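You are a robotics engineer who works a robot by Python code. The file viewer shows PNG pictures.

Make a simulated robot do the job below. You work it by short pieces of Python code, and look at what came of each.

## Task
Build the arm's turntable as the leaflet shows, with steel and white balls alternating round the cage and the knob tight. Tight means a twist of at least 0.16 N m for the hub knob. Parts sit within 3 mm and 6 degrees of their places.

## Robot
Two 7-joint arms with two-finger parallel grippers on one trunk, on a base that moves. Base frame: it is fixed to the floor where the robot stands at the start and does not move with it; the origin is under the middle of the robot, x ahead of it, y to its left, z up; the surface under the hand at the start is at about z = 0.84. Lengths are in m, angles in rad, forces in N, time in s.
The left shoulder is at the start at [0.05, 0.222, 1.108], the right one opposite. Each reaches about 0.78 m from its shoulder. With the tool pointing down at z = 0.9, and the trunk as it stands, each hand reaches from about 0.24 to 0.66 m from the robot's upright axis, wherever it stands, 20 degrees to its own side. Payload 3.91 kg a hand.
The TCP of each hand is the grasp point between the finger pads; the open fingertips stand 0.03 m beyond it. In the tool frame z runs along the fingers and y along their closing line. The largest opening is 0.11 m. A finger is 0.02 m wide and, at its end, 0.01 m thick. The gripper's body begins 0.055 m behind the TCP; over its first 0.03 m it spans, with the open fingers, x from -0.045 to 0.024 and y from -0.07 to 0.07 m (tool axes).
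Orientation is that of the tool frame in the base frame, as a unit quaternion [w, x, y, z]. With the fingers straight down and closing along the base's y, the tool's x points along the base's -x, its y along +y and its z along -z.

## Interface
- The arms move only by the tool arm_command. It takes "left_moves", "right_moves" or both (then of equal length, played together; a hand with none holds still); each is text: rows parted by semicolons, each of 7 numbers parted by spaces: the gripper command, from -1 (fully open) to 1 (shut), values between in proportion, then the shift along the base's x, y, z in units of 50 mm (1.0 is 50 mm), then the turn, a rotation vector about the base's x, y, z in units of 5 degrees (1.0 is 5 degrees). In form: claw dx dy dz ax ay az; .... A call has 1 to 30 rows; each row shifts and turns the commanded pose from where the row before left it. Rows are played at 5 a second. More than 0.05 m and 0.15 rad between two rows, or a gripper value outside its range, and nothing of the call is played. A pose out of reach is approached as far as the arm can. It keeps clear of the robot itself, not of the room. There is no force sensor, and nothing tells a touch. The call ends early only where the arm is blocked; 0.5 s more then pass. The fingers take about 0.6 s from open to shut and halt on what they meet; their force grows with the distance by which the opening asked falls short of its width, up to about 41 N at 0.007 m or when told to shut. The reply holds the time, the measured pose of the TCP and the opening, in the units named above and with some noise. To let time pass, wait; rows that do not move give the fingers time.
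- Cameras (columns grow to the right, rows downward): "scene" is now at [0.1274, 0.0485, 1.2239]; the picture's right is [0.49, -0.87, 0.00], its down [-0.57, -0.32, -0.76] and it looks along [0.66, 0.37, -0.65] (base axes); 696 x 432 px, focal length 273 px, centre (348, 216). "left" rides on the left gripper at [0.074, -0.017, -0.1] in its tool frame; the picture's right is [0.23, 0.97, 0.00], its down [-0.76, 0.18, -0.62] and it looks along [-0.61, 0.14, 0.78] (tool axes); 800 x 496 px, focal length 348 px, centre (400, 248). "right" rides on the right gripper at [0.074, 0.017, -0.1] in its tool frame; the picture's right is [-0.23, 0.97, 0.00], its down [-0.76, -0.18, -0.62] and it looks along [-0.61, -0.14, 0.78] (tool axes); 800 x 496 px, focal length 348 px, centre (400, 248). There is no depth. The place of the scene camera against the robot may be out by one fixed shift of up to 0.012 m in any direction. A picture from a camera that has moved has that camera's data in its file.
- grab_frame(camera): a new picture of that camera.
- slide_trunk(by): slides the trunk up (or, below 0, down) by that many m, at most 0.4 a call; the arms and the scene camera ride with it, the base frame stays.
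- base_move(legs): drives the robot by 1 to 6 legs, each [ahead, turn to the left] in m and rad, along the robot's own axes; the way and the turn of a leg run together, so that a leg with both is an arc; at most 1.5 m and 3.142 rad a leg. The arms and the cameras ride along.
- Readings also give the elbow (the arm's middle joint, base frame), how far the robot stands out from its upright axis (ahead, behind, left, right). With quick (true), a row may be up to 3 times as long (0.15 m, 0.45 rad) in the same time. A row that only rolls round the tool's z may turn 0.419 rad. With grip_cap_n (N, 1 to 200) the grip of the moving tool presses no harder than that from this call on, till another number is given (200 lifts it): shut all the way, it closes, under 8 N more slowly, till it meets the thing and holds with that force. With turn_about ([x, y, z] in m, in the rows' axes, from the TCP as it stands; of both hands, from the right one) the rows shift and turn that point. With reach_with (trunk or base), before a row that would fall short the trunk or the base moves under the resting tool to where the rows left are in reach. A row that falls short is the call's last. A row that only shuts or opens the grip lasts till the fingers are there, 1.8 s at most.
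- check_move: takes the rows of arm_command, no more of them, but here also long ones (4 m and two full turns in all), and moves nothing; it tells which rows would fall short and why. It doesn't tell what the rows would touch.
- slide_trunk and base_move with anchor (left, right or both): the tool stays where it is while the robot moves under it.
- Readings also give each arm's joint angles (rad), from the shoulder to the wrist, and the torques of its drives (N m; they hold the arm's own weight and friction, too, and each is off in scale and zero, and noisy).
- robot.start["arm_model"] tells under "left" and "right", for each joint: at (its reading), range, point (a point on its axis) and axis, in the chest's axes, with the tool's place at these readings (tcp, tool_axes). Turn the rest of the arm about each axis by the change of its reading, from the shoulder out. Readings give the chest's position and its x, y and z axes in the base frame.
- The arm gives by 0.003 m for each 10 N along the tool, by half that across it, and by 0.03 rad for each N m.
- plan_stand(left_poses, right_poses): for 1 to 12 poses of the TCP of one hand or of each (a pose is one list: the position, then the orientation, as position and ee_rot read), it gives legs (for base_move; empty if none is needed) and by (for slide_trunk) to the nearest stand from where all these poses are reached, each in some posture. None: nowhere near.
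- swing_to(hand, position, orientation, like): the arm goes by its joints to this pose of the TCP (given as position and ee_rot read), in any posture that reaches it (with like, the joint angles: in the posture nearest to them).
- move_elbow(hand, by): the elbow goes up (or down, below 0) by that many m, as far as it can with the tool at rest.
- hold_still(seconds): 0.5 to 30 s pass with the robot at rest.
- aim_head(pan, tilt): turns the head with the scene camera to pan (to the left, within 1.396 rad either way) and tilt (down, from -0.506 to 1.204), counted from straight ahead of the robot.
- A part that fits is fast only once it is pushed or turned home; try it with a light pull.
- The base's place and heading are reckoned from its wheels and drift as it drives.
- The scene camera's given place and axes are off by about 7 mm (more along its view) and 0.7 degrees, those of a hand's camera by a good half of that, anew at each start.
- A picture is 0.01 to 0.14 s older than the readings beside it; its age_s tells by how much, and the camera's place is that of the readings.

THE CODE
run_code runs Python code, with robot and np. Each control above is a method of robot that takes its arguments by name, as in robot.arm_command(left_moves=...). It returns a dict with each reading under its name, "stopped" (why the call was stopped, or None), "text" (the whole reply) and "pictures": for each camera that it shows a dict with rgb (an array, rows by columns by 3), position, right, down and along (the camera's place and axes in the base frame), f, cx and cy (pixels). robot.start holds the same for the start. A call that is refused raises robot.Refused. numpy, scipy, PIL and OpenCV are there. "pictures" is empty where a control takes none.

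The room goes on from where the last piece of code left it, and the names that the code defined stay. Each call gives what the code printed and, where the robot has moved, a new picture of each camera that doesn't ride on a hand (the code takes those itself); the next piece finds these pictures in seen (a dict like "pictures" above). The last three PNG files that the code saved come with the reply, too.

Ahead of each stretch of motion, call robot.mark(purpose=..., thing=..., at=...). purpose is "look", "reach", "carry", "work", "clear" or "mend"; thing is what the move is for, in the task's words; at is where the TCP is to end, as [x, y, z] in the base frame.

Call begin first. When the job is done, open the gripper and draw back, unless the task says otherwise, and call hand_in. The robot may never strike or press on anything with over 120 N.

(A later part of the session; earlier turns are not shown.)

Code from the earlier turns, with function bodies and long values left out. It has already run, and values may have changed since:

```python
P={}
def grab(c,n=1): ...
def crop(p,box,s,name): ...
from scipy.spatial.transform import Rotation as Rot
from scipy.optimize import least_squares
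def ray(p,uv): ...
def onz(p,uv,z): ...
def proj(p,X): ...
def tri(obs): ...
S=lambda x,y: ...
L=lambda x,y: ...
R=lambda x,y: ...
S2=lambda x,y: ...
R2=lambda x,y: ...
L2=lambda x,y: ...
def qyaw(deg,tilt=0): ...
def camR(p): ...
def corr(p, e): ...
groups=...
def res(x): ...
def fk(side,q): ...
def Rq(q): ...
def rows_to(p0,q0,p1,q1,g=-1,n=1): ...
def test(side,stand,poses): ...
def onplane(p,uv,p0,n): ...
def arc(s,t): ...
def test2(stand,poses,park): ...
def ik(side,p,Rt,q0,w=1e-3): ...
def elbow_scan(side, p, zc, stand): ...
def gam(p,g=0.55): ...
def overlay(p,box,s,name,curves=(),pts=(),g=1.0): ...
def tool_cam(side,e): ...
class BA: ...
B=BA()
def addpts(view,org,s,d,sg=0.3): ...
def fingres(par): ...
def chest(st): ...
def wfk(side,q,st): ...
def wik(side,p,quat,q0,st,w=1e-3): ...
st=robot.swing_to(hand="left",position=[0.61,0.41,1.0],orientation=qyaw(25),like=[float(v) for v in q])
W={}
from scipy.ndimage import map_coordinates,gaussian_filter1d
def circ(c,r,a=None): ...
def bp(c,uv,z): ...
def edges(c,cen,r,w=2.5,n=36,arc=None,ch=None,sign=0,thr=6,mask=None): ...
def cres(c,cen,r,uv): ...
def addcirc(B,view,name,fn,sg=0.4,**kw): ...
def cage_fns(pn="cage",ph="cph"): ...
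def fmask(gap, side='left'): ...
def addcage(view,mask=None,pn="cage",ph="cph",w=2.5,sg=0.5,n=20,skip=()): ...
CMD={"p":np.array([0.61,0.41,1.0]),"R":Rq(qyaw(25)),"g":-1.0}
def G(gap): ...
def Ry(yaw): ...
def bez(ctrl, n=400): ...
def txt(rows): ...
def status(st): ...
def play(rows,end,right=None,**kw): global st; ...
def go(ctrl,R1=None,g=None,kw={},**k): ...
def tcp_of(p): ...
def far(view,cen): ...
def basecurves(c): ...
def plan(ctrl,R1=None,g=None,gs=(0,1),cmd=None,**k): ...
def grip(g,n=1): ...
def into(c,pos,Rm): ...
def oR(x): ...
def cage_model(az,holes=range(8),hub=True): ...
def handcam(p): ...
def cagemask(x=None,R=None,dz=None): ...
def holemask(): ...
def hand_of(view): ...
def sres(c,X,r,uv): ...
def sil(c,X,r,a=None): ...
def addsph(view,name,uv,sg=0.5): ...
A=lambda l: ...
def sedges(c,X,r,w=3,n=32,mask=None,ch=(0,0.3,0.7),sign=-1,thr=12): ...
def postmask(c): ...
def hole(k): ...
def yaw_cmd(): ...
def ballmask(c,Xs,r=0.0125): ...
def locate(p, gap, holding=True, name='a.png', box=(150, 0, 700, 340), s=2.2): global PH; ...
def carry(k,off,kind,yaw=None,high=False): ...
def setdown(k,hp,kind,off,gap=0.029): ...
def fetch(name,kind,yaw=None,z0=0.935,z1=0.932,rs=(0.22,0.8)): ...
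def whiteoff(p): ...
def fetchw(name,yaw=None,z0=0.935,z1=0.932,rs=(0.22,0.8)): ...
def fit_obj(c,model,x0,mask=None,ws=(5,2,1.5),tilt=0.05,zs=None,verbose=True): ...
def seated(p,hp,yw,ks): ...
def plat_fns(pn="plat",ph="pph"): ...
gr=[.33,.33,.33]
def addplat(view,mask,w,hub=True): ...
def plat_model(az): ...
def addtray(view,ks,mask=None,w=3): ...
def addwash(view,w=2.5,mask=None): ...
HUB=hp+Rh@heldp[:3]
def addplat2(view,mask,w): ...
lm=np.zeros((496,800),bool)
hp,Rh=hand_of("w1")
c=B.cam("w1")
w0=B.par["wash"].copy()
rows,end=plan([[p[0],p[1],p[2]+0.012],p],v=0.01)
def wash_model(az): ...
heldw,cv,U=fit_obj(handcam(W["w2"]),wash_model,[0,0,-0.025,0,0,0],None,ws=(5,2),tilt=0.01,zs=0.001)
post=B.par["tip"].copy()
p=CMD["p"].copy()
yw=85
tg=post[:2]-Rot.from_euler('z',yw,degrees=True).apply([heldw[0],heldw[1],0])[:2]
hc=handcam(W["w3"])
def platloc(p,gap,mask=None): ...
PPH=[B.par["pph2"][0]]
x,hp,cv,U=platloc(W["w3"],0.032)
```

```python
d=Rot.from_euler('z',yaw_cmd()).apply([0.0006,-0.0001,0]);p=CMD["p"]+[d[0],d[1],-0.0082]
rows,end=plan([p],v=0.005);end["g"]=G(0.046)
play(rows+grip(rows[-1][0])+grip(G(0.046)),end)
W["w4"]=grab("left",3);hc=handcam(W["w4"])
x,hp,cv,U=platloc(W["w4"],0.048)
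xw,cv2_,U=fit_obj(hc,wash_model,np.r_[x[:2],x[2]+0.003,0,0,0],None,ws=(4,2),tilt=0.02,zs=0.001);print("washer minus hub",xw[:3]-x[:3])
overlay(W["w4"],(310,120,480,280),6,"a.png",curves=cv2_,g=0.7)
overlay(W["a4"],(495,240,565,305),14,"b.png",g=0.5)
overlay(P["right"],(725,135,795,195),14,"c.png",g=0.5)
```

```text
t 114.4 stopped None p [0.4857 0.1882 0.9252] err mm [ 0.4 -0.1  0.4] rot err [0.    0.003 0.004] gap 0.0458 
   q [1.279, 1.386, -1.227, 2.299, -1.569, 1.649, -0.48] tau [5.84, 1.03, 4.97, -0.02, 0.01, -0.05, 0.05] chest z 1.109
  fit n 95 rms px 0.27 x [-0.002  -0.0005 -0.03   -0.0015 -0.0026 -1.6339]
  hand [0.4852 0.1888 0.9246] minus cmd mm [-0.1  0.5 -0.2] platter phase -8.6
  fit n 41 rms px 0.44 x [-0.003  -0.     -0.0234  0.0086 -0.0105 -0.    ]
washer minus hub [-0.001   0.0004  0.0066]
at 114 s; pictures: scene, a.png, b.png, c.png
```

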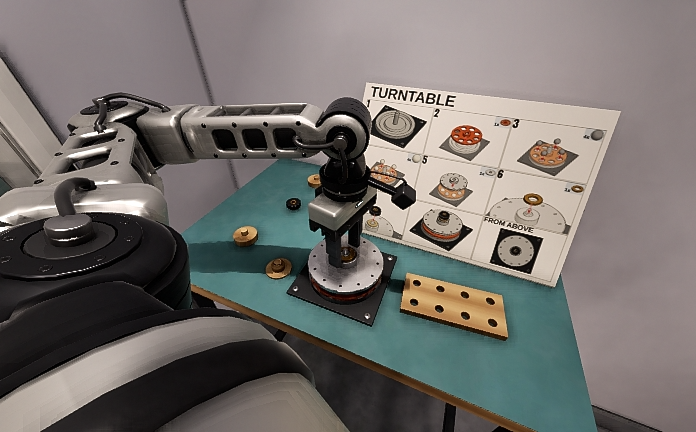

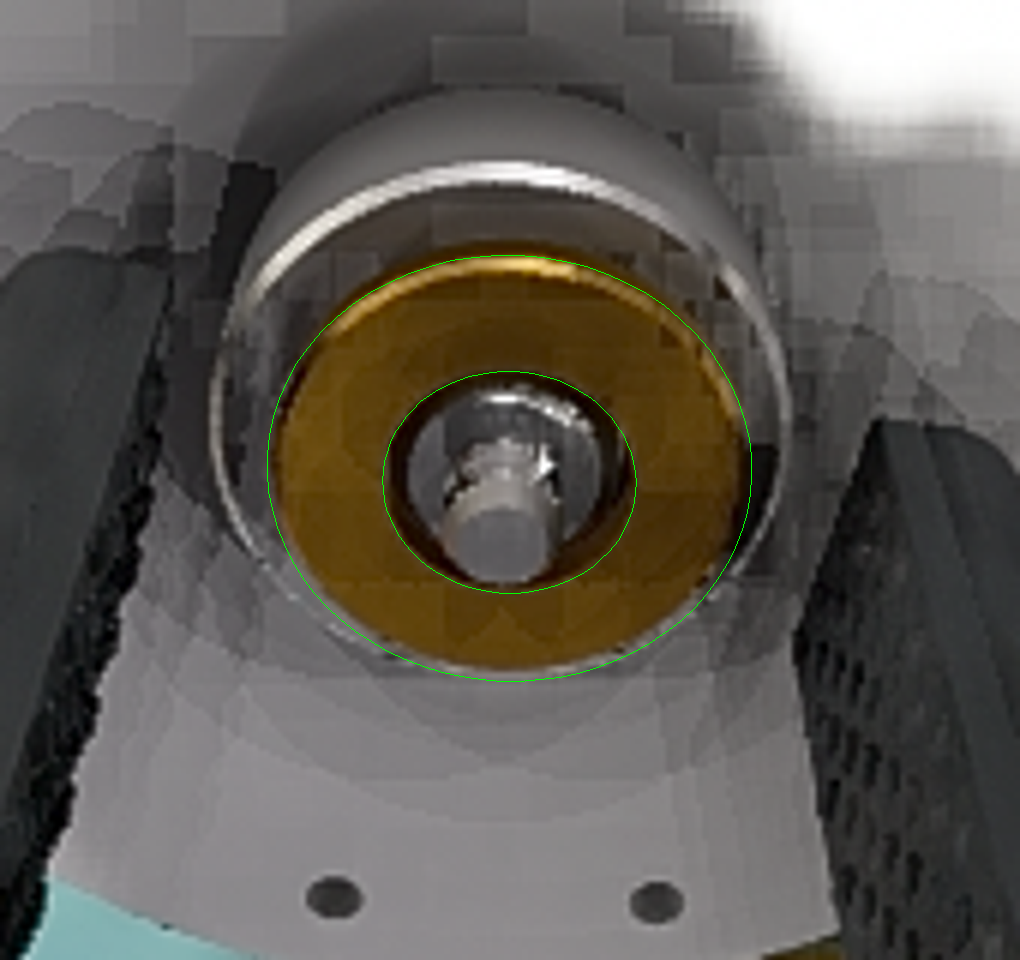

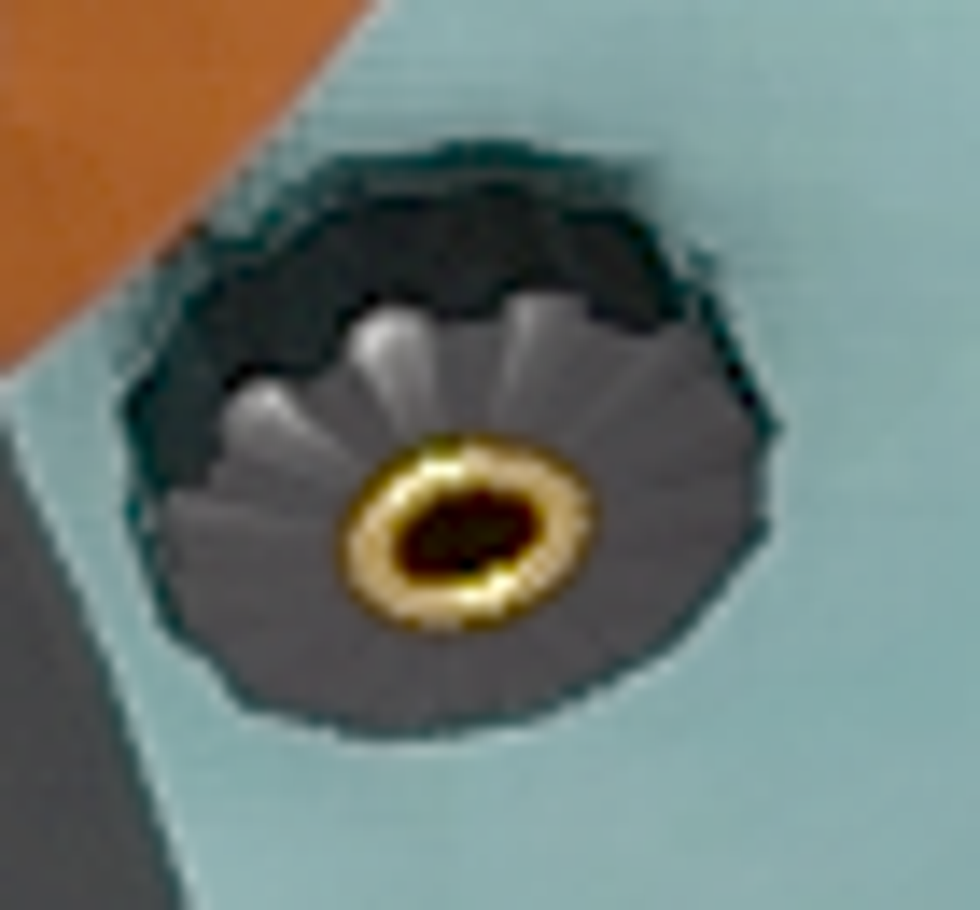

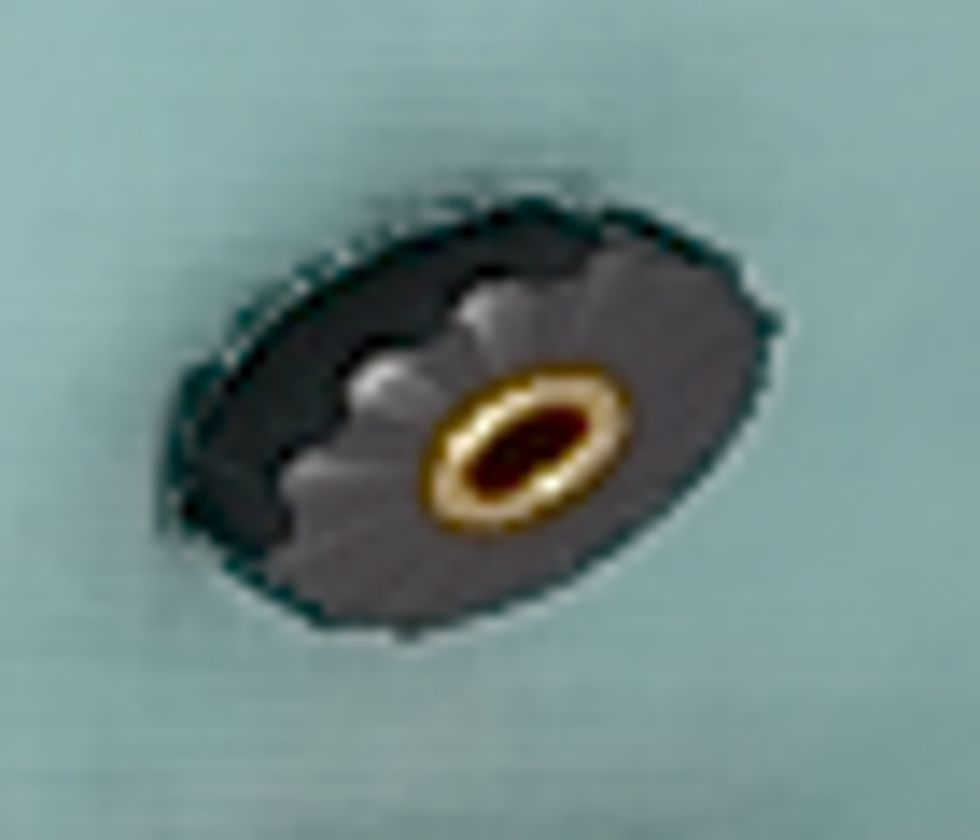

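```python
A=lambda l:np.array([(310+a/6,120+b/6) for a,b in l])
wo=A([(278,460),(310,565),(400,645),(510,669),(620,645),(705,565),(742,470)]);wi=A([(390,470),(420,405),(510,373),(595,405),(630,480)])
s=least_squares(lambda X:np.r_[cres(hc,X-[0,0,.0004],0.0159,wo),cres(hc,X,0.0083,wi)],x[:3]+[0,0,0.003],x_scale=0.001);print("washer minus hub",s.x-x[:3])
c=B.cam("a7")
for k,uv in[("tray_nl",(688/5,120+66/5)),("tray_fl",(1131/5,120+703/5))]:
    X=B.par[k];print(k,least_squares(lambda z:proj(c,[X[0],X[1],z[0]])-uv,[0.84]).x)
c=B.cam("a1");kn=B.par["knob"].copy();print("knob",kn)
lob=np.array([(325,160),(455,150),(575,205),(665,335),(670,500),(605,630),(495,705),(365,712),(240,650),(160,520),(140,385),(210,235)])/10+[350,45]
for dz in(0.001,0.003):
    d=bp(c,lob,kn[2]-dz)[:,:2]-kn[:2];print(np.linalg.norm(d,axis=1),np.degrees(np.arctan2(d[:,1],d[:,0]))%30)
c=B.cam("a4");overlay(W["a4"],(495,240,565,305),14,"b.png",g=0.5,curves=[proj(c,circ(kn-[0,0,d],0.017)) for d in(0.001,0.008,0.0155)])
```

```text
washer minus hub [0.0021 0.001  0.0006]
tray_nl [0.8388]
tray_fl [0.8389]
knob [0.6003 0.397  0.8551]
[0.017  0.017  0.0172 0.0174 0.0172 0.0174 0.0176 0.0175 0.0176 0.0172 0.0176 0.0172] [25.1567 27.7303  0.5113 28.7894 25.435  24.7527 25.5556 26.535  26.1182 24.2123 26.9281 23.669 ]
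[0.0166 0.0166 0.0169 0.0173 0.0174 0.0178 0.0182 0.0182 0.0181 0.0176 0.0177 0.0171] [25.8014 27.5896 29.6355 27.3419 23.8452 23.5168 24.956  26.6956 27.0326 25.6887 28.4945 24.9409]
at 114 s; pictures: b.png
```

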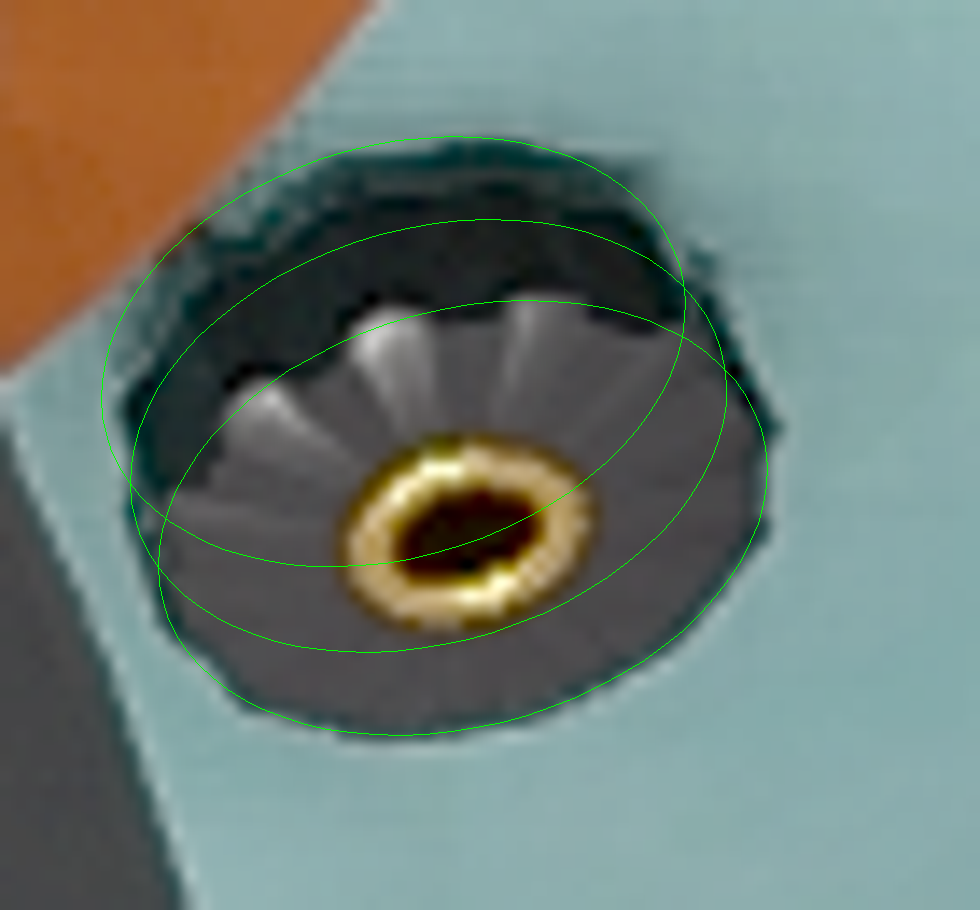

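```python
p=CMD["p"].copy();kn=B.par["knob"].copy()
robot.mark(purpose="reach",thing="hub knob",at=[float(kn[0]),float(kn[1]),0.8735])
go([[p[0],p[1],0.945],[p[0],p[1]+0.005,0.962],[0.52,0.34,0.962],[kn[0],kn[1],0.945],[kn[0],kn[1],0.896]],rv=np.array([0,0,np.radians(191-85)]),v=0.025,rs=(0.15,0.9))
W["k1"]=grab("left",3);B.view("k1","left",W["k1"],ps=0.001);c=B.cam("k1")
overlay(W["k1"],(0,0,800,340),1.6,"a.png",pts=[proj(c,B.par[k]) for k in groups[0]+["tip","knob","peg","leaf_bl"]],g=0.8)
overlay(W["k1"],(330,120,460,240),8,"b.png",g=0.55)
```

```text
t 119.9 stopped None p [0.6011 0.3969 0.8957] err mm [ 0.8 -0.1 -0.3] rot err [-0.    -0.     0.002] gap 0.0458 
   q [1.138, 1.529, -1.19, 1.562, -1.588, 1.522, 0.496] tau [5.74, 4.94, 6.0, 0.51, 0.0, -0.14, 0.06] chest z 1.1091
at 120 s; pictures: scene, a.png, b.png
```

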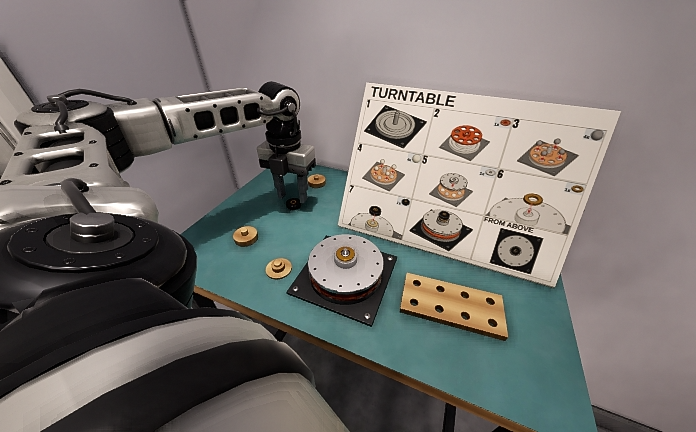

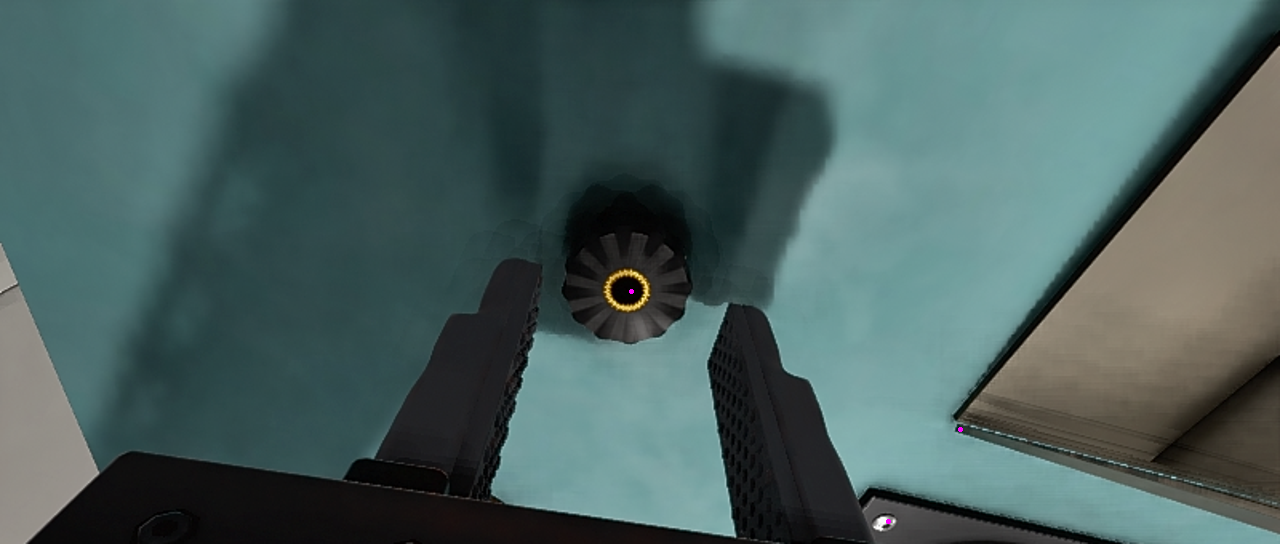

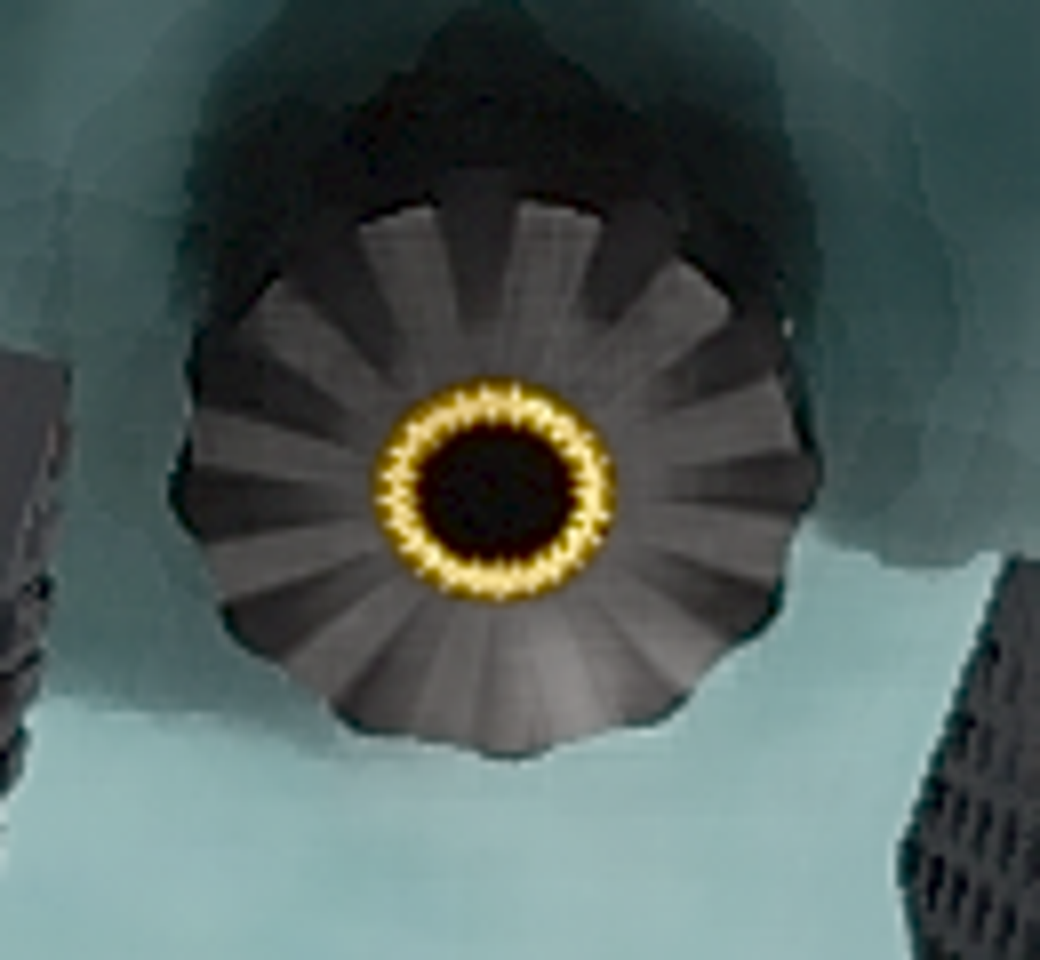

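```python
B.add("kr",[0.0063,0.004])
addpts("k1",(330,120),8,dict(knob=(495,490)),0.4);addpts("k1",(0,0),1.6,dict(s_fl=(884,522)),0.7)
B.solve(show=["knob","m_left","v_k1","fing","tip"]);B.bad()
hp,Rh=hand_of("k1");kn=B.par["knob"].copy();print("TCP",hp,"cmd",CMD["p"],"knob in hand",Rh.T@(kn-hp))
c=B.cam("k1");A=lambda l:np.array([(330+a/8,120+b/8) for a,b in l])
for n,l in[("brass",[(374,490),(616,490),(495,378),(497,602)]),("bore",[(416,492),(574,490),(495,421),(496,562)]),("lobes",[(170,495),(822,478),(515,759),(235,630),(770,615),(350,725),(672,715)])]:
    d=(bp(c,A(l),kn[2]-(0.001 if n=="lobes" else 0))-kn)[:,:2];print(n,np.linalg.norm(d,axis=1),np.degrees(np.arctan2(d[:,1],d[:,0]))%30 if n=="lobes" else "")
```

```text
chi2 3369540.0 n 2500 p 257
  m_left [ 0.0026 -0.0007  0.0056  0.0018 -0.0018  0.0084] +- [0.2172 0.4818 0.7381 0.9006 1.1744 1.1825]
  tip [0.4851 0.1863 0.9059] +- [0.4725 0.3066 0.8614]
  knob [0.6005 0.3979 0.8558] +- [0.4907 0.4194 0.8935]
  fing [-0.0001  0.0097  0.0299  0.0018] +- [0.3962 0.106  0.4921 0.4346]
  v_k1 [ 0.0004 -0.0005  0.      0.0004 -0.0004  0.0019] +- [0.7777 0.5191 0.6994 1.934  1.988  1.8425]
  bad Pleft s_nl 2.9 [0.541  4.0018]
  bad Pleft tip 2.6 [-2.027   3.0359]
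  bad Pleft sn2 5.1 [7.0448 1.6578]
  bad Pright s_nl 3.8 [-0.2764  5.4196]
  bad Pright peg 3.0 [-1.8232  3.8961]
  bad a5 tip 4.1 [-3.6162  4.4781]
  bad a5 s_nr 3.4 [-2.6444  4.0938]
  bad a5 peg 3.4 [ 1.0389 -4.6249]
  bad a5 tray_nl 6.0 [6.5185 5.3287]
  bad a5 tray_fl 5.8 [8.1949 0.2956]
  bad a7 sn2_s 2.5 [-0.2927  2.2736  3.2157  3.0802]
  bad a7 wf1_s 4.7 [-1.5657  2.4724  5.5327  7.0689]
  bad a7 tray_nl 3.5 [-3.9533 -3.0877]
  bad a7 tray_fl 6.5 [-0.8632 -9.2223]
  bad a7 tip 19.1 [ 21.9072 -15.7073]
  bad a7 s_fl 25.6 [-22.4711 -28.3024]
  bad a7 peg 38.5 [-54.0772   6.1011]
  bad a7 s_nr 3.8 [-2.0935 -4.9659]
  bad a7 ringo 4.4 [-13.2298 -11.7625 -10.4785  -8.9984]
  bad a7 wi 532.8 [-568.6416 -550.9739 -523.0401 -506.5121]
  bad a7 wo 526.5 [-562.9337 -570.7962 -563.4971 -542.6486]
  bad a5 wi 3.8 [ 3.3592  2.65    0.5584 -4.5236]
  bad b1 tip 3.3 [2.3758 3.9925]
  bad p3 s_nl 3.6 [ 4.4769 -2.3658]
  bad b3 s_nl 3.0 [ 4.061  -1.3335]
  bad b3 s_fl 2.6 [ 3.723  -0.2621]
  bad b3 peg 4.7 [ 6.5755 -0.3372]
  bad p5 s_nl 4.7 [ 6.0602 -2.6415]
  bad p5 peg 4.4 [ 6.1325 -0.5299]
  bad p5 tip 4.2 [-0.7    -5.8847]
TCP [0.5984 0.3959 0.8952] cmd [0.6003 0.397  0.896 ] knob in hand [-0.0026 -0.0016 -0.0394]
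brass [0.0064 0.0065 0.0065 0.0068] 
bore [0.0042 0.0043 0.0041 0.0043] 
lobes [0.0175 0.0176 0.0177 0.0172 0.0173 0.0176 0.0178] [26.111  24.4881 26.7539 25.6525 25.4275 24.8148 27.725 ]
at 120 s; pictures: none, as the robot has not moved
```

```python
A=lambda l:np.array([(620+x/7,y/7) for x,y in l])
wi=A([(566,455),(600,350),(700,240),(850,176),(920,187),(966,265),(900,420),(790,520),(660,565),(590,535)])
wo=A([(1146,150),(1120,290),(1040,435),(900,575),(740,680),(560,714),(1110,45)])
B.solve(show=["knob","m_left","v_k1","fing","tip","plat2"],it=12);B.bad()
hp,Rh=hand_of("k1");kn=B.par["knob"].copy();print("TCP",hp,"cmd",CMD["p"],"knob in hand",Rh.T@(kn-hp))
```

```text
chi2 894.0 n 2505 p 257
  m_left [ 0.0031 -0.0005  0.0054  0.0059 -0.0038  0.0068] +- [0.2144 0.4839 0.7371 0.8707 1.1545 1.1754]
  tip [0.485  0.1864 0.9056] +- [0.466  0.2983 0.8568]
  knob [0.6004 0.3973 0.8548] +- [0.4868 0.4169 0.8925]
  fing [0.0003 0.0097 0.03   0.0018] +- [0.3976 0.1066 0.4919 0.436 ]
  plat2 [0.4855 0.1868 0.8945] +- [0.4784 0.3048 0.8769]
  v_k1 [ 0.0003 -0.0009  0.0003 -0.     -0.0002  0.001 ] +- [0.7758 0.5173 0.6925 1.9305 1.9859 1.812 ]
  bad Vleft sf1 3.0 [-1.5813 -3.9925]
  bad p5 tip 3.1 [-2.2662 -3.8139]
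TCP [0.5983 0.3955 0.8954] cmd [0.6003 0.397  0.896 ] knob in hand [-0.0024 -0.0014 -0.0406]
at 120 s; pictures: none, as the robot has not moved
```

```python
p=CMD["p"]+(kn+[0,0,0.0190]-hp)
rows,end=plan([[p[0],p[1],p[2]+0.013],p],v=0.01);end["g"]=1.0
play(rows+grip(rows[-1][0])+grip(1.0),end,grip_cap_n=15)
W["k2"]=grab("left",3)
def knob_model(az): return [([0,0,0],0.0065,dict(n=32,ch=[1,0,-0.7],sign=-1,thr=10))]
def knobfit(p,z,x0=None,zs=0.0003):
    x,cv,U=fit_obj(handcam(p),knob_model,[0,0,z,0,0,0] if x0 is None else [x0[0],x0[1],z,0,0,0],None,ws=(6,2),tilt=0.005,zs=zs);return x,cv,U
heldk,cv,U=knobfit(W["k2"],-0.019,zs=0.001)
hc=handcam(W["k2"])
overlay(W["k2"],(320,130,470,290),6,"a.png",curves=cv+[proj(hc,circ(heldk[:3]-[0,0,d],0.0175)) for d in(0.001,0.012)],pts=U,g=0.55)
B.view("k2","left",W["k2"],ps=0.001);print(tcp_of(W["k2"])[0])
```

```text
t 122.5 stopped None p [0.6034 0.3999 0.8748] err mm [1.1 1.1 0.4] rot err [0.002 0.002 0.002] gap 0.0351 
   q [1.1, 1.511, -1.213, 1.532, -1.593, 1.461, 0.485] tau [5.82, 5.05, 5.93, 0.15, 0.0, -0.09, 0.08] chest z 1.1091
  fit n 36 rms px 0.62 x [ 0.0068  0.0011 -0.0272  0.0003 -0.0005  0.    ]
[0.6017 0.3984 0.8735]
at 123 s; pictures: scene, a.png
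```

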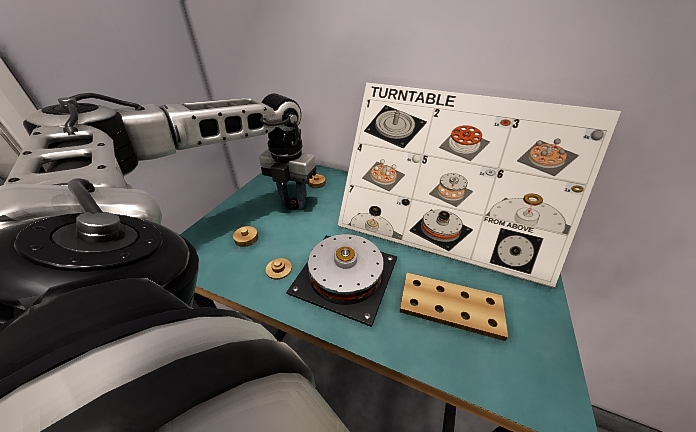

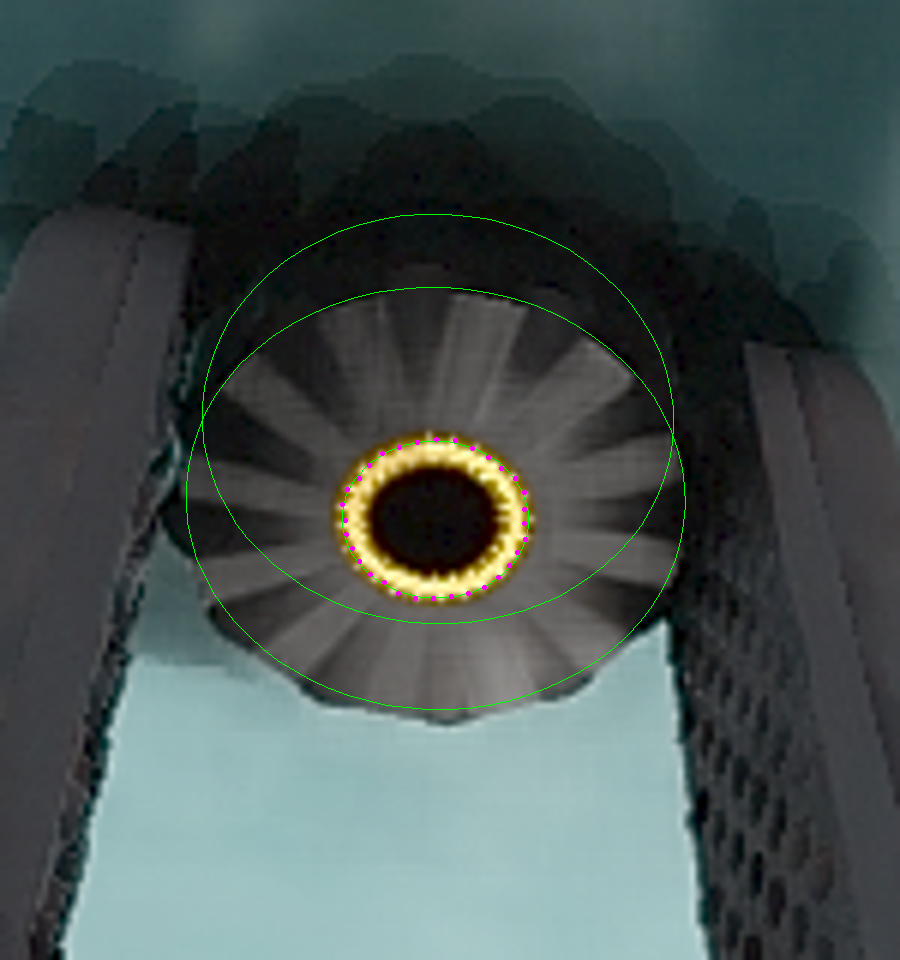

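```python
def ringfit(p,z,x0=(0,0),r0=0.006):
    hc=handcam(p);x=np.array([x0[0],x0[1],r0])
    for w in(6,2.5,2):
        u=edges(hc,np.r_[x[:2],z],x[2],w=w,n=48,ch=[1,0,-0.5],sign=-1,thr=10)
        x=least_squares(lambda x:cres(hc,np.r_[x[:2],z],x[2],u)/0.4,x,loss='soft_l1',x_scale=0.001).x
    return x
print("k1",ringfit(W["k1"],-0.0406,(-0.0024,-0.0014)))
for z in(-0.018,-0.0192,-0.0205): print(z,ringfit(W["k2"],z)*1000)
print(ringfit(W["k1"],-0.0406,(-0.0024,-0.0014))*1000)
def lobephase(p,cen,r=(0.010,0.015)):
    hc=handcam(p);a=np.linspace(0,2*np.pi,360,endpoint=False);g=p["rgb"].astype(float).mean(2);v=0
    for rr in np.linspace(*r,5):
        u=proj(hc,circ(np.array(cen)-[0,0,0.0005],rr,a));v=v+map_coordinates(g,(u-0.5).T[::-1],order=1)
    v=v/gaussian_filter1d(v,12,mode='wrap');z=(v*np.exp(-12j*a)).mean()
    return (np.degrees(-np.angle(z))/12)%30,abs(z)
print(lobephase(W["k1"],[-0.0024,-0.0014,-0.0406]),lobephase(W["k2"],np.r_[ringfit(W["k2"],-0.0192)[:2],-0.0192]))
```

```text
k1 [-0.0022 -0.0013  0.006 ]
-0.018 [ 0.9427 -0.0595  5.9255]
-0.0192 [1.7122 0.0784 5.9922]
-0.0205 [2.5492 0.2439 6.0585]
[-2.2364 -1.3224  5.9666]
(np.float64(0.4023375354248094), np.float64(0.20119478029694277)) (np.float64(0.743136461998974), np.float64(0.20908397771655907))
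at 123 s; pictures: none, as the robot has not moved
```

```python
heldk=np.array([0.0014,0.0,-0.0188])
post=B.par["tip"].copy();p=CMD["p"].copy();yw=270
tg=post[:2]-Rot.from_euler('z',yw,degrees=True).apply([heldk[0],heldk[1],0])[:2]
robot.mark(purpose="carry",thing="hub knob",at=[float(tg[0]),float(tg[1]),0.94])
go([[p[0],p[1],0.91],[p[0]-0.01,p[1],0.955],[0.51,0.33,0.968],[tg[0],tg[1],0.968],[tg[0],tg[1],0.9445]],rv=np.array([0,0,np.radians(yw-191)]),v=0.022,rs=(0.12,0.8))
W["k3"]=grab("left",3);B.view("k3","left",W["k3"],ps=0.001);c=B.cam("k3")
print(ringfit(W["k3"],-0.0188,heldk[:2])*1000)
overlay(W["k3"],(130,0,670,340),2.5,"a.png",pts=[proj(c,B.par[k]) for k in groups[0]+["tip"]],g=0.8)
```

```text
t 127.2 stopped None p [0.4851 0.188  0.945 ] err mm [0.1 0.2 0.5] rot err [-0.     0.003 -0.   ] gap 0.0351 
   q [1.311, 1.382, -1.18, 2.297, -1.515, 1.703, 2.754] tau [6.48, 1.79, 5.3, 0.18, 0.08, -0.03, 0.04] chest z 1.1093
[ 1.5181 -0.0303  6.3708]
at 127 s; pictures: scene, a.png
```

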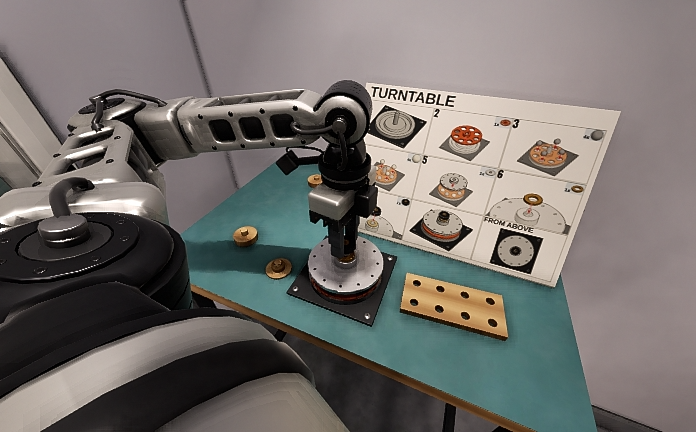

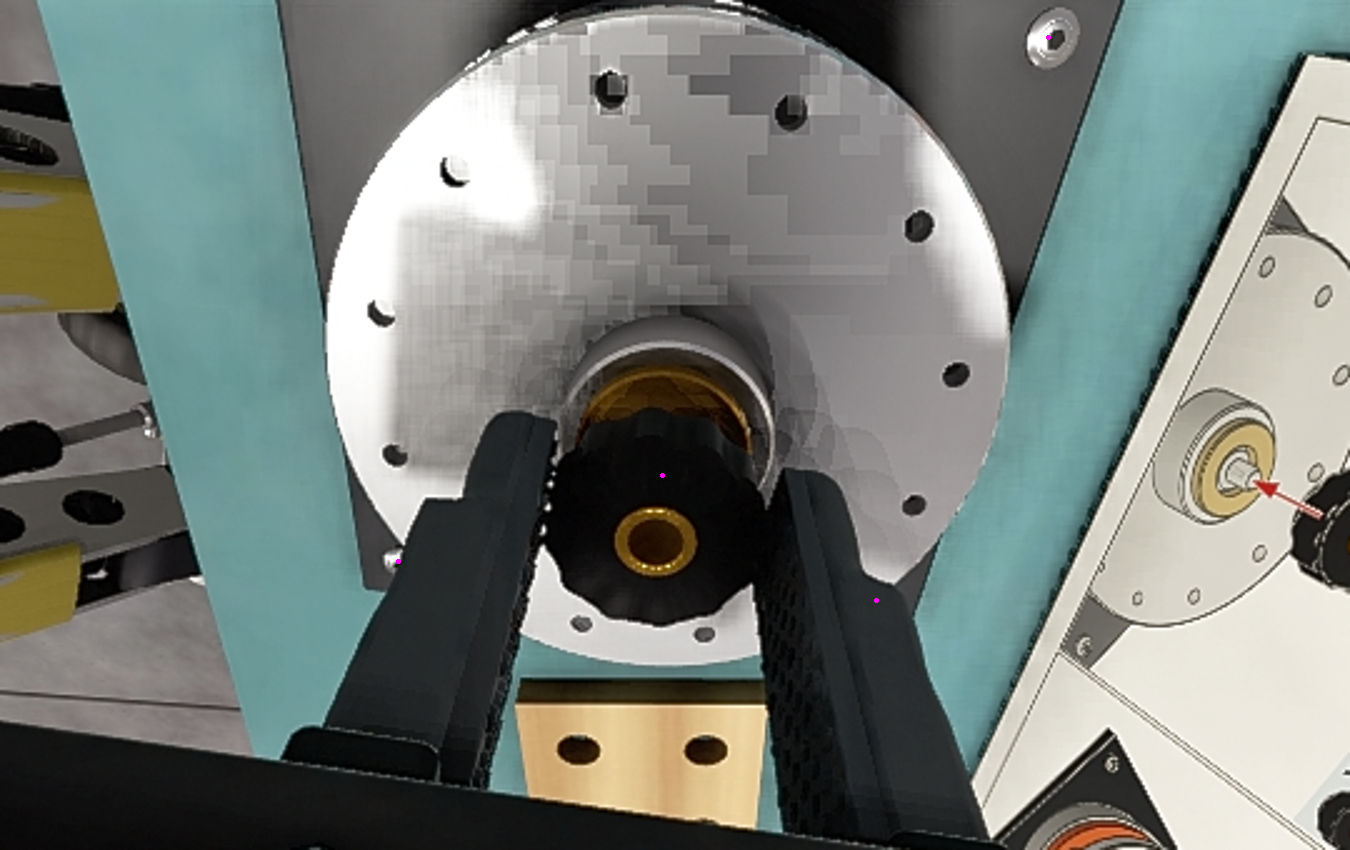

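```python
B.view("w4","left",W["w4"],ps=0.001)
B.add("plat3",B.par["plat2"].copy());B.add("pph3",[PPH[0]])
B.extra["p3c"]=lambda p:np.r_[(p["plat3"][:2]-p["ring"][:2])/0.0005,(p["plat3"][2]-p["plat2"][2])/0.0002]
def addplat3(view,mask,w):
    az=far(view,B.par["plat3"]);U=[]
    for k,fn in plat_fns("plat3","pph3").items():
        if k=="rim": U.append(addcirc(B,view,"p3"+k,fn,0.6,w=w,arc=(az-95,az+95),n=40,ch=[1,0,0],sign=-1,mask=mask,thr=12))
        elif k[0]=="h" and k!="hub": U.append(addcirc(B,view,"p3"+k,fn,0.6,w=min(w,3),n=10,ch=gr,sign=1,thr=12,mask=mask))
    return np.vstack(U)
addpts("w4",(310,120),6,dict(tip=(503,545)),0.3);addpts("k3",(130,0),2.5,dict(s_fl=(1053,38),tray_nl=(515,702)),0.6)
for w in(4,2,1.5):
    addplat3("w4",fmask(0.048),w);U=np.vstack([addplat3("k3",fmask(0.037),w)]+addtray("k3",["sn1","sf1"],w=w))
    B.solve(it=3)
B.solve(show=["tip","plat3","pph3","v_k3","v_w4","m_left"]);B.bad()
hp,Rh=hand_of("k3");print("TCP",hp,"cmd",CMD["p"],"tip in hand",Rh.T@(B.par["tip"]-hp))
hp4,Rh4=hand_of("w4")
overlay(W["k3"],(130,0,670,340),2.5,"a.png",pts=U,g=0.8)
```

```text
chi2 1028.9 n 2757 p 279
chi2 963.7 n 2775 p 279
chi2 956.8 n 2776 p 279
chi2 956.8 n 2776 p 279
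  m_left [ 0.0031 -0.0003  0.0055  0.0067 -0.0041  0.0065] +- [0.1995 0.4731 0.6848 0.7862 1.1054 1.1532]
  tip [0.4851 0.1864 0.9057] +- [0.3707 0.2759 0.8269]
  v_k3 [-0.0002 -0.0003 -0.001   0.0026  0.      0.0022] +- [0.3925 0.4909 0.3226 1.4293 1.4899 1.0806]
  v_w4 [ 0.0004  0.0003  0.     -0.0004 -0.0012  0.0014] +- [0.3828 0.4233 0.3161 1.4346 1.5007 1.3034]
  plat3 [0.4855 0.1861 0.8942] +- [0.3745 0.2947 0.844 ]
  pph3 [-0.1469] +- [1.8224]
  bad Vleft sf1 3.2 [-1.5889 -4.2534]
  bad p5 tip 2.9 [-1.8586 -3.5797]
TCP [0.4842 0.187  0.9438] cmd [0.485  0.1878 0.9445] tip in hand [ 0.0006  0.0009 -0.0381]
at 127 s; pictures: a.png
```

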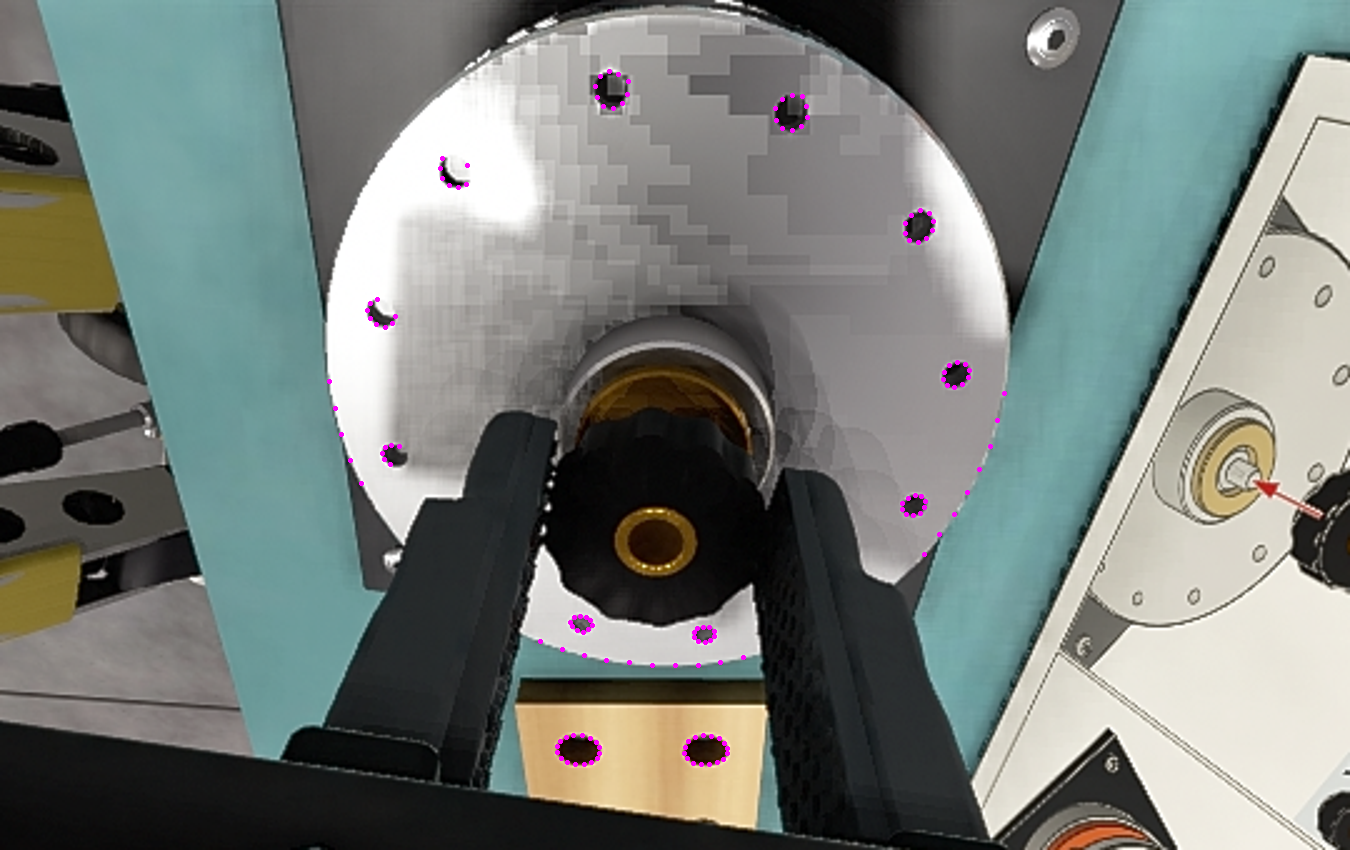

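```python
P3=B.par["plat3"].copy();TIP=B.par["tip"].copy();PPH[0]=B.par["pph3"][0]
def yaw_cmd(): 
    m=(CMD["R"]*Ry(0).inv()).as_matrix();return np.arctan2(m[1,0],m[0,0])
def look(name=None,gap=0.037,n=2,zk=None):
    p=grab("left",n);yw=yaw_cmd();Rz=Rot.from_euler('z',yw).as_matrix();est=(np.array(st["left_position"])+tcp_of(p)[0]+CMD["p"])/3
    def model(az):
        M=plat_model(az);del M[1];return M
    # the platter may spin: search its phase first
    hc=handcam(p);c0=Rz.T@(P3-est);g=p["rgb"].astype(float).mean(2);a=np.radians(np.arange(0,360,0.5));m=fmask(gap)
    best=np.zeros(60)
    for rr in(0.0547,0.0557,0.0567):
        u=proj(hc,circ(c0-[0,0,0.0139],rr,a));v=map_coordinates(g,(u-0.5).T[::-1],order=1,mode='nearest')
        ok=~m[np.clip(u[:,1].astype(int),0,495),np.clip(u[:,0].astype(int),0,799)]
        from scipy.ndimage import median_filter
        dk=np.clip(median_filter(v,29,mode='wrap')-v,0,60)*ok;best+=dk.reshape(12,60).sum(0)
    ph=np.radians(np.argmax(gaussian_filter1d(best,3,mode='wrap'))*0.5)
    x,cv,U=fit_obj(hc,model,np.r_[c0,0,0,ph],m,ws=(5,3,1.5),tilt=0.004,zs=0.002,verbose=False)
    hp=P3-Rz@x[:3];tip=Rz.T@(TIP-hp)
    k=ringfit(p,heldk[2] if zk is None else zk,heldk[:2],0.0063)
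    # height of the knob's top if it is on the stud's axis
    o,d=ray(hc,proj(hc,np.r_[k[:2],heldk[2] if zk is None else zk]));s=((tip[:2]-o[:2])@d[:2])/(d[:2]@d[:2]);kz=hp[2]+(o+s*d)[2]
    lp=lobephase(p,np.r_[k[:2],heldk[2] if zk is None else zk])
    print("  hand",hp,"-cmd",np.round((hp-CMD["p"])*1000,1),"| tip in hand",np.round(tip*1000,1),"| ring",np.round(k*1000,2),"| knob top on axis",round(kz,4),"| lobes",np.round(lp,2),"| platter",round(np.degrees(x[5]+yw)%30,1),"yaw",round(np.degrees(yw),1))
    if name: overlay(p,(240,60,560,300),3.5,name,pts=U,g=0.65)
    return p,hp,tip
d=Rh@np.array([-0.0009,0.0009,0]);p=CMD["p"]+[d[0],d[1],0]
go([[p[0],p[1],p[2]-0.001],[p[0],p[1],p[2]-0.0075]],v=0.003)
W["k4"],hp,tip=look("a.png")
```

```text
t 128.2 stopped None p [0.4861 0.1887 0.9395] err mm [0.2 0.  2.5] rot err [-0.003 -0.    -0.   ] gap 0.0351 
   q [1.295, 1.386, -1.189, 2.295, -1.534, 1.686, 2.745] tau [4.14, 1.23, 3.59, 0.32, -0.23, -0.1, 0.11] chest z 1.1094
  hand [0.4853 0.1878 0.9382] -cmd [-0.7 -0.8  1.2] | tip in hand [  1.4  -0.2 -32.5] | ring [ 1.62 -0.04  6.36] | knob top on axis 0.9197 | lobes [22.38  0.01] | platter 21.5 yaw -90.0
at 128 s; pictures: scene, a.png
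```

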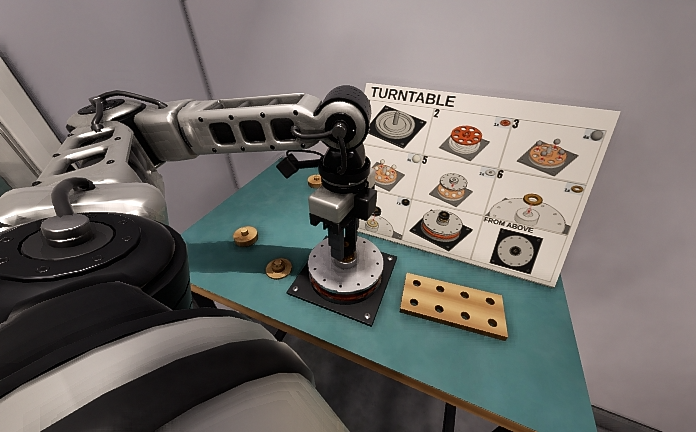

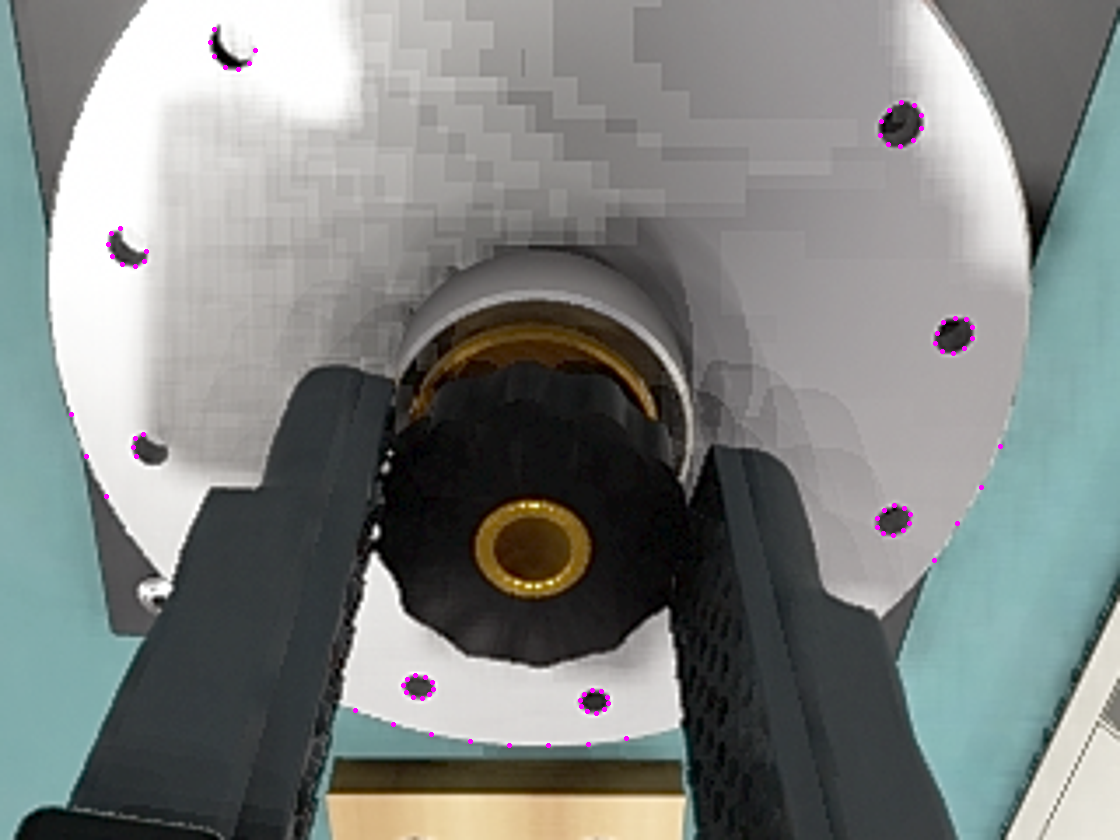

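```python
def turn(deg,off=(0,0),dz=0,step=0.14,**kw):
    a=np.radians(deg);n=int(np.ceil(abs(a)/step-1e-6));yw=yaw_cmd();o=np.r_[off,0.]
    ax=CMD["p"]+Rot.from_euler('z',yw).apply(o)
    ps=np.array([ax-Rot.from_euler('z',yw+a*i/n).apply(o)+[0,0,dz*i/n] for i in range(n+1)])
    rows=[[CMD["g"],*((ps[i+1]-ps[i])/0.05),0,0,deg/n/5] for i in range(n)]
    return play(rows,{"p":ps[-1],"R":Rot.from_rotvec([0,0,a])*CMD["R"]},**kw)
robot.mark(purpose="work",thing="hub knob",at=[0.4851,0.1864,0.933])
turn(-180,off=(0.0015,0),dz=-0.0005)
W["k5"],hp,tip=look("a.png")
```

```text
t 133.2 stopped None p [0.487  0.1855 0.939 ] err mm [ 1.1 -0.2  2.5] rot err [-0.004  0.001  0.   ] gap 0.0351 
   q [1.239, 1.37, -1.134, 2.297, -1.545, 1.693, -0.386] tau [4.94, 3.02, 4.63, -0.68, -0.46, 0.27, 0.0] chest z 1.1098
  hand [0.4852 0.1848 0.9376] -cmd [-0.7 -0.9  1.1] | tip in hand [  1.6   0.1 -31.9] | ring [ 1.6  -0.02  6.39] | knob top on axis 0.9187 | lobes [11.91  0.03] | platter 21.5 yaw 90.0
at 133 s; pictures: scene, a.png
```

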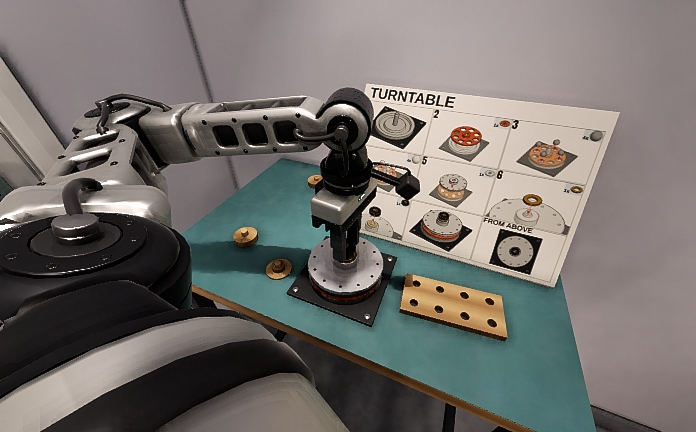

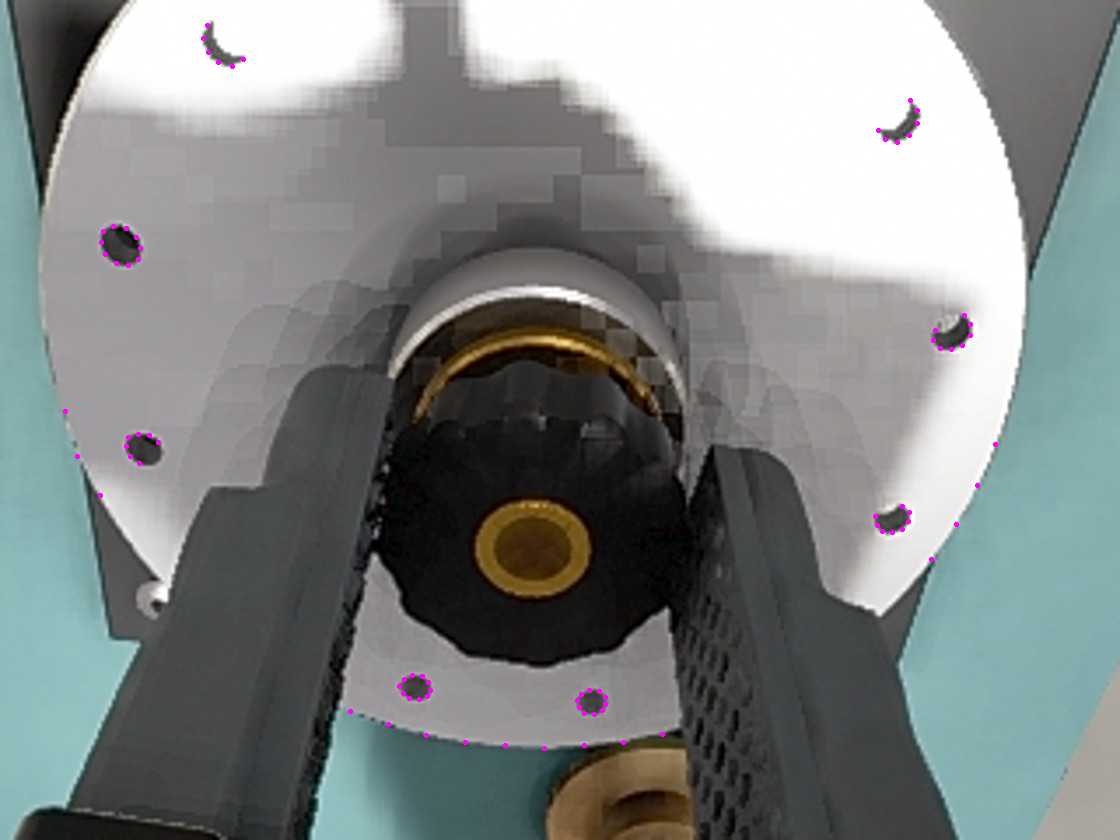

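```python
turn(-140,off=(0.0015,0),dz=-0.0001)
W["k6"],hp,tip=look("a.png")
```

```text
t 137.1 stopped None p [0.4842 0.1898 0.9398] err mm [-0.8  1.5  3.4] rot err [-0.     0.004 -0.005] gap 0.0351 
   q [1.269, 1.382, -1.155, 2.297, -1.529, 1.698, -2.84] tau [5.22, 2.12, 4.7, -0.16, -0.53, -0.16, -0.01] chest z 1.1054
  hand [0.4843 0.1875 0.9369] -cmd [-0.7 -0.9  0.5] | tip in hand [  1.3  -0.  -31.3] | ring [ 1.55 -0.05  6.41] | knob top on axis 0.9185 | lobes [18.71  0.04] | platter 21.7 yaw -50.0
at 137 s; pictures: scene, a.png
```

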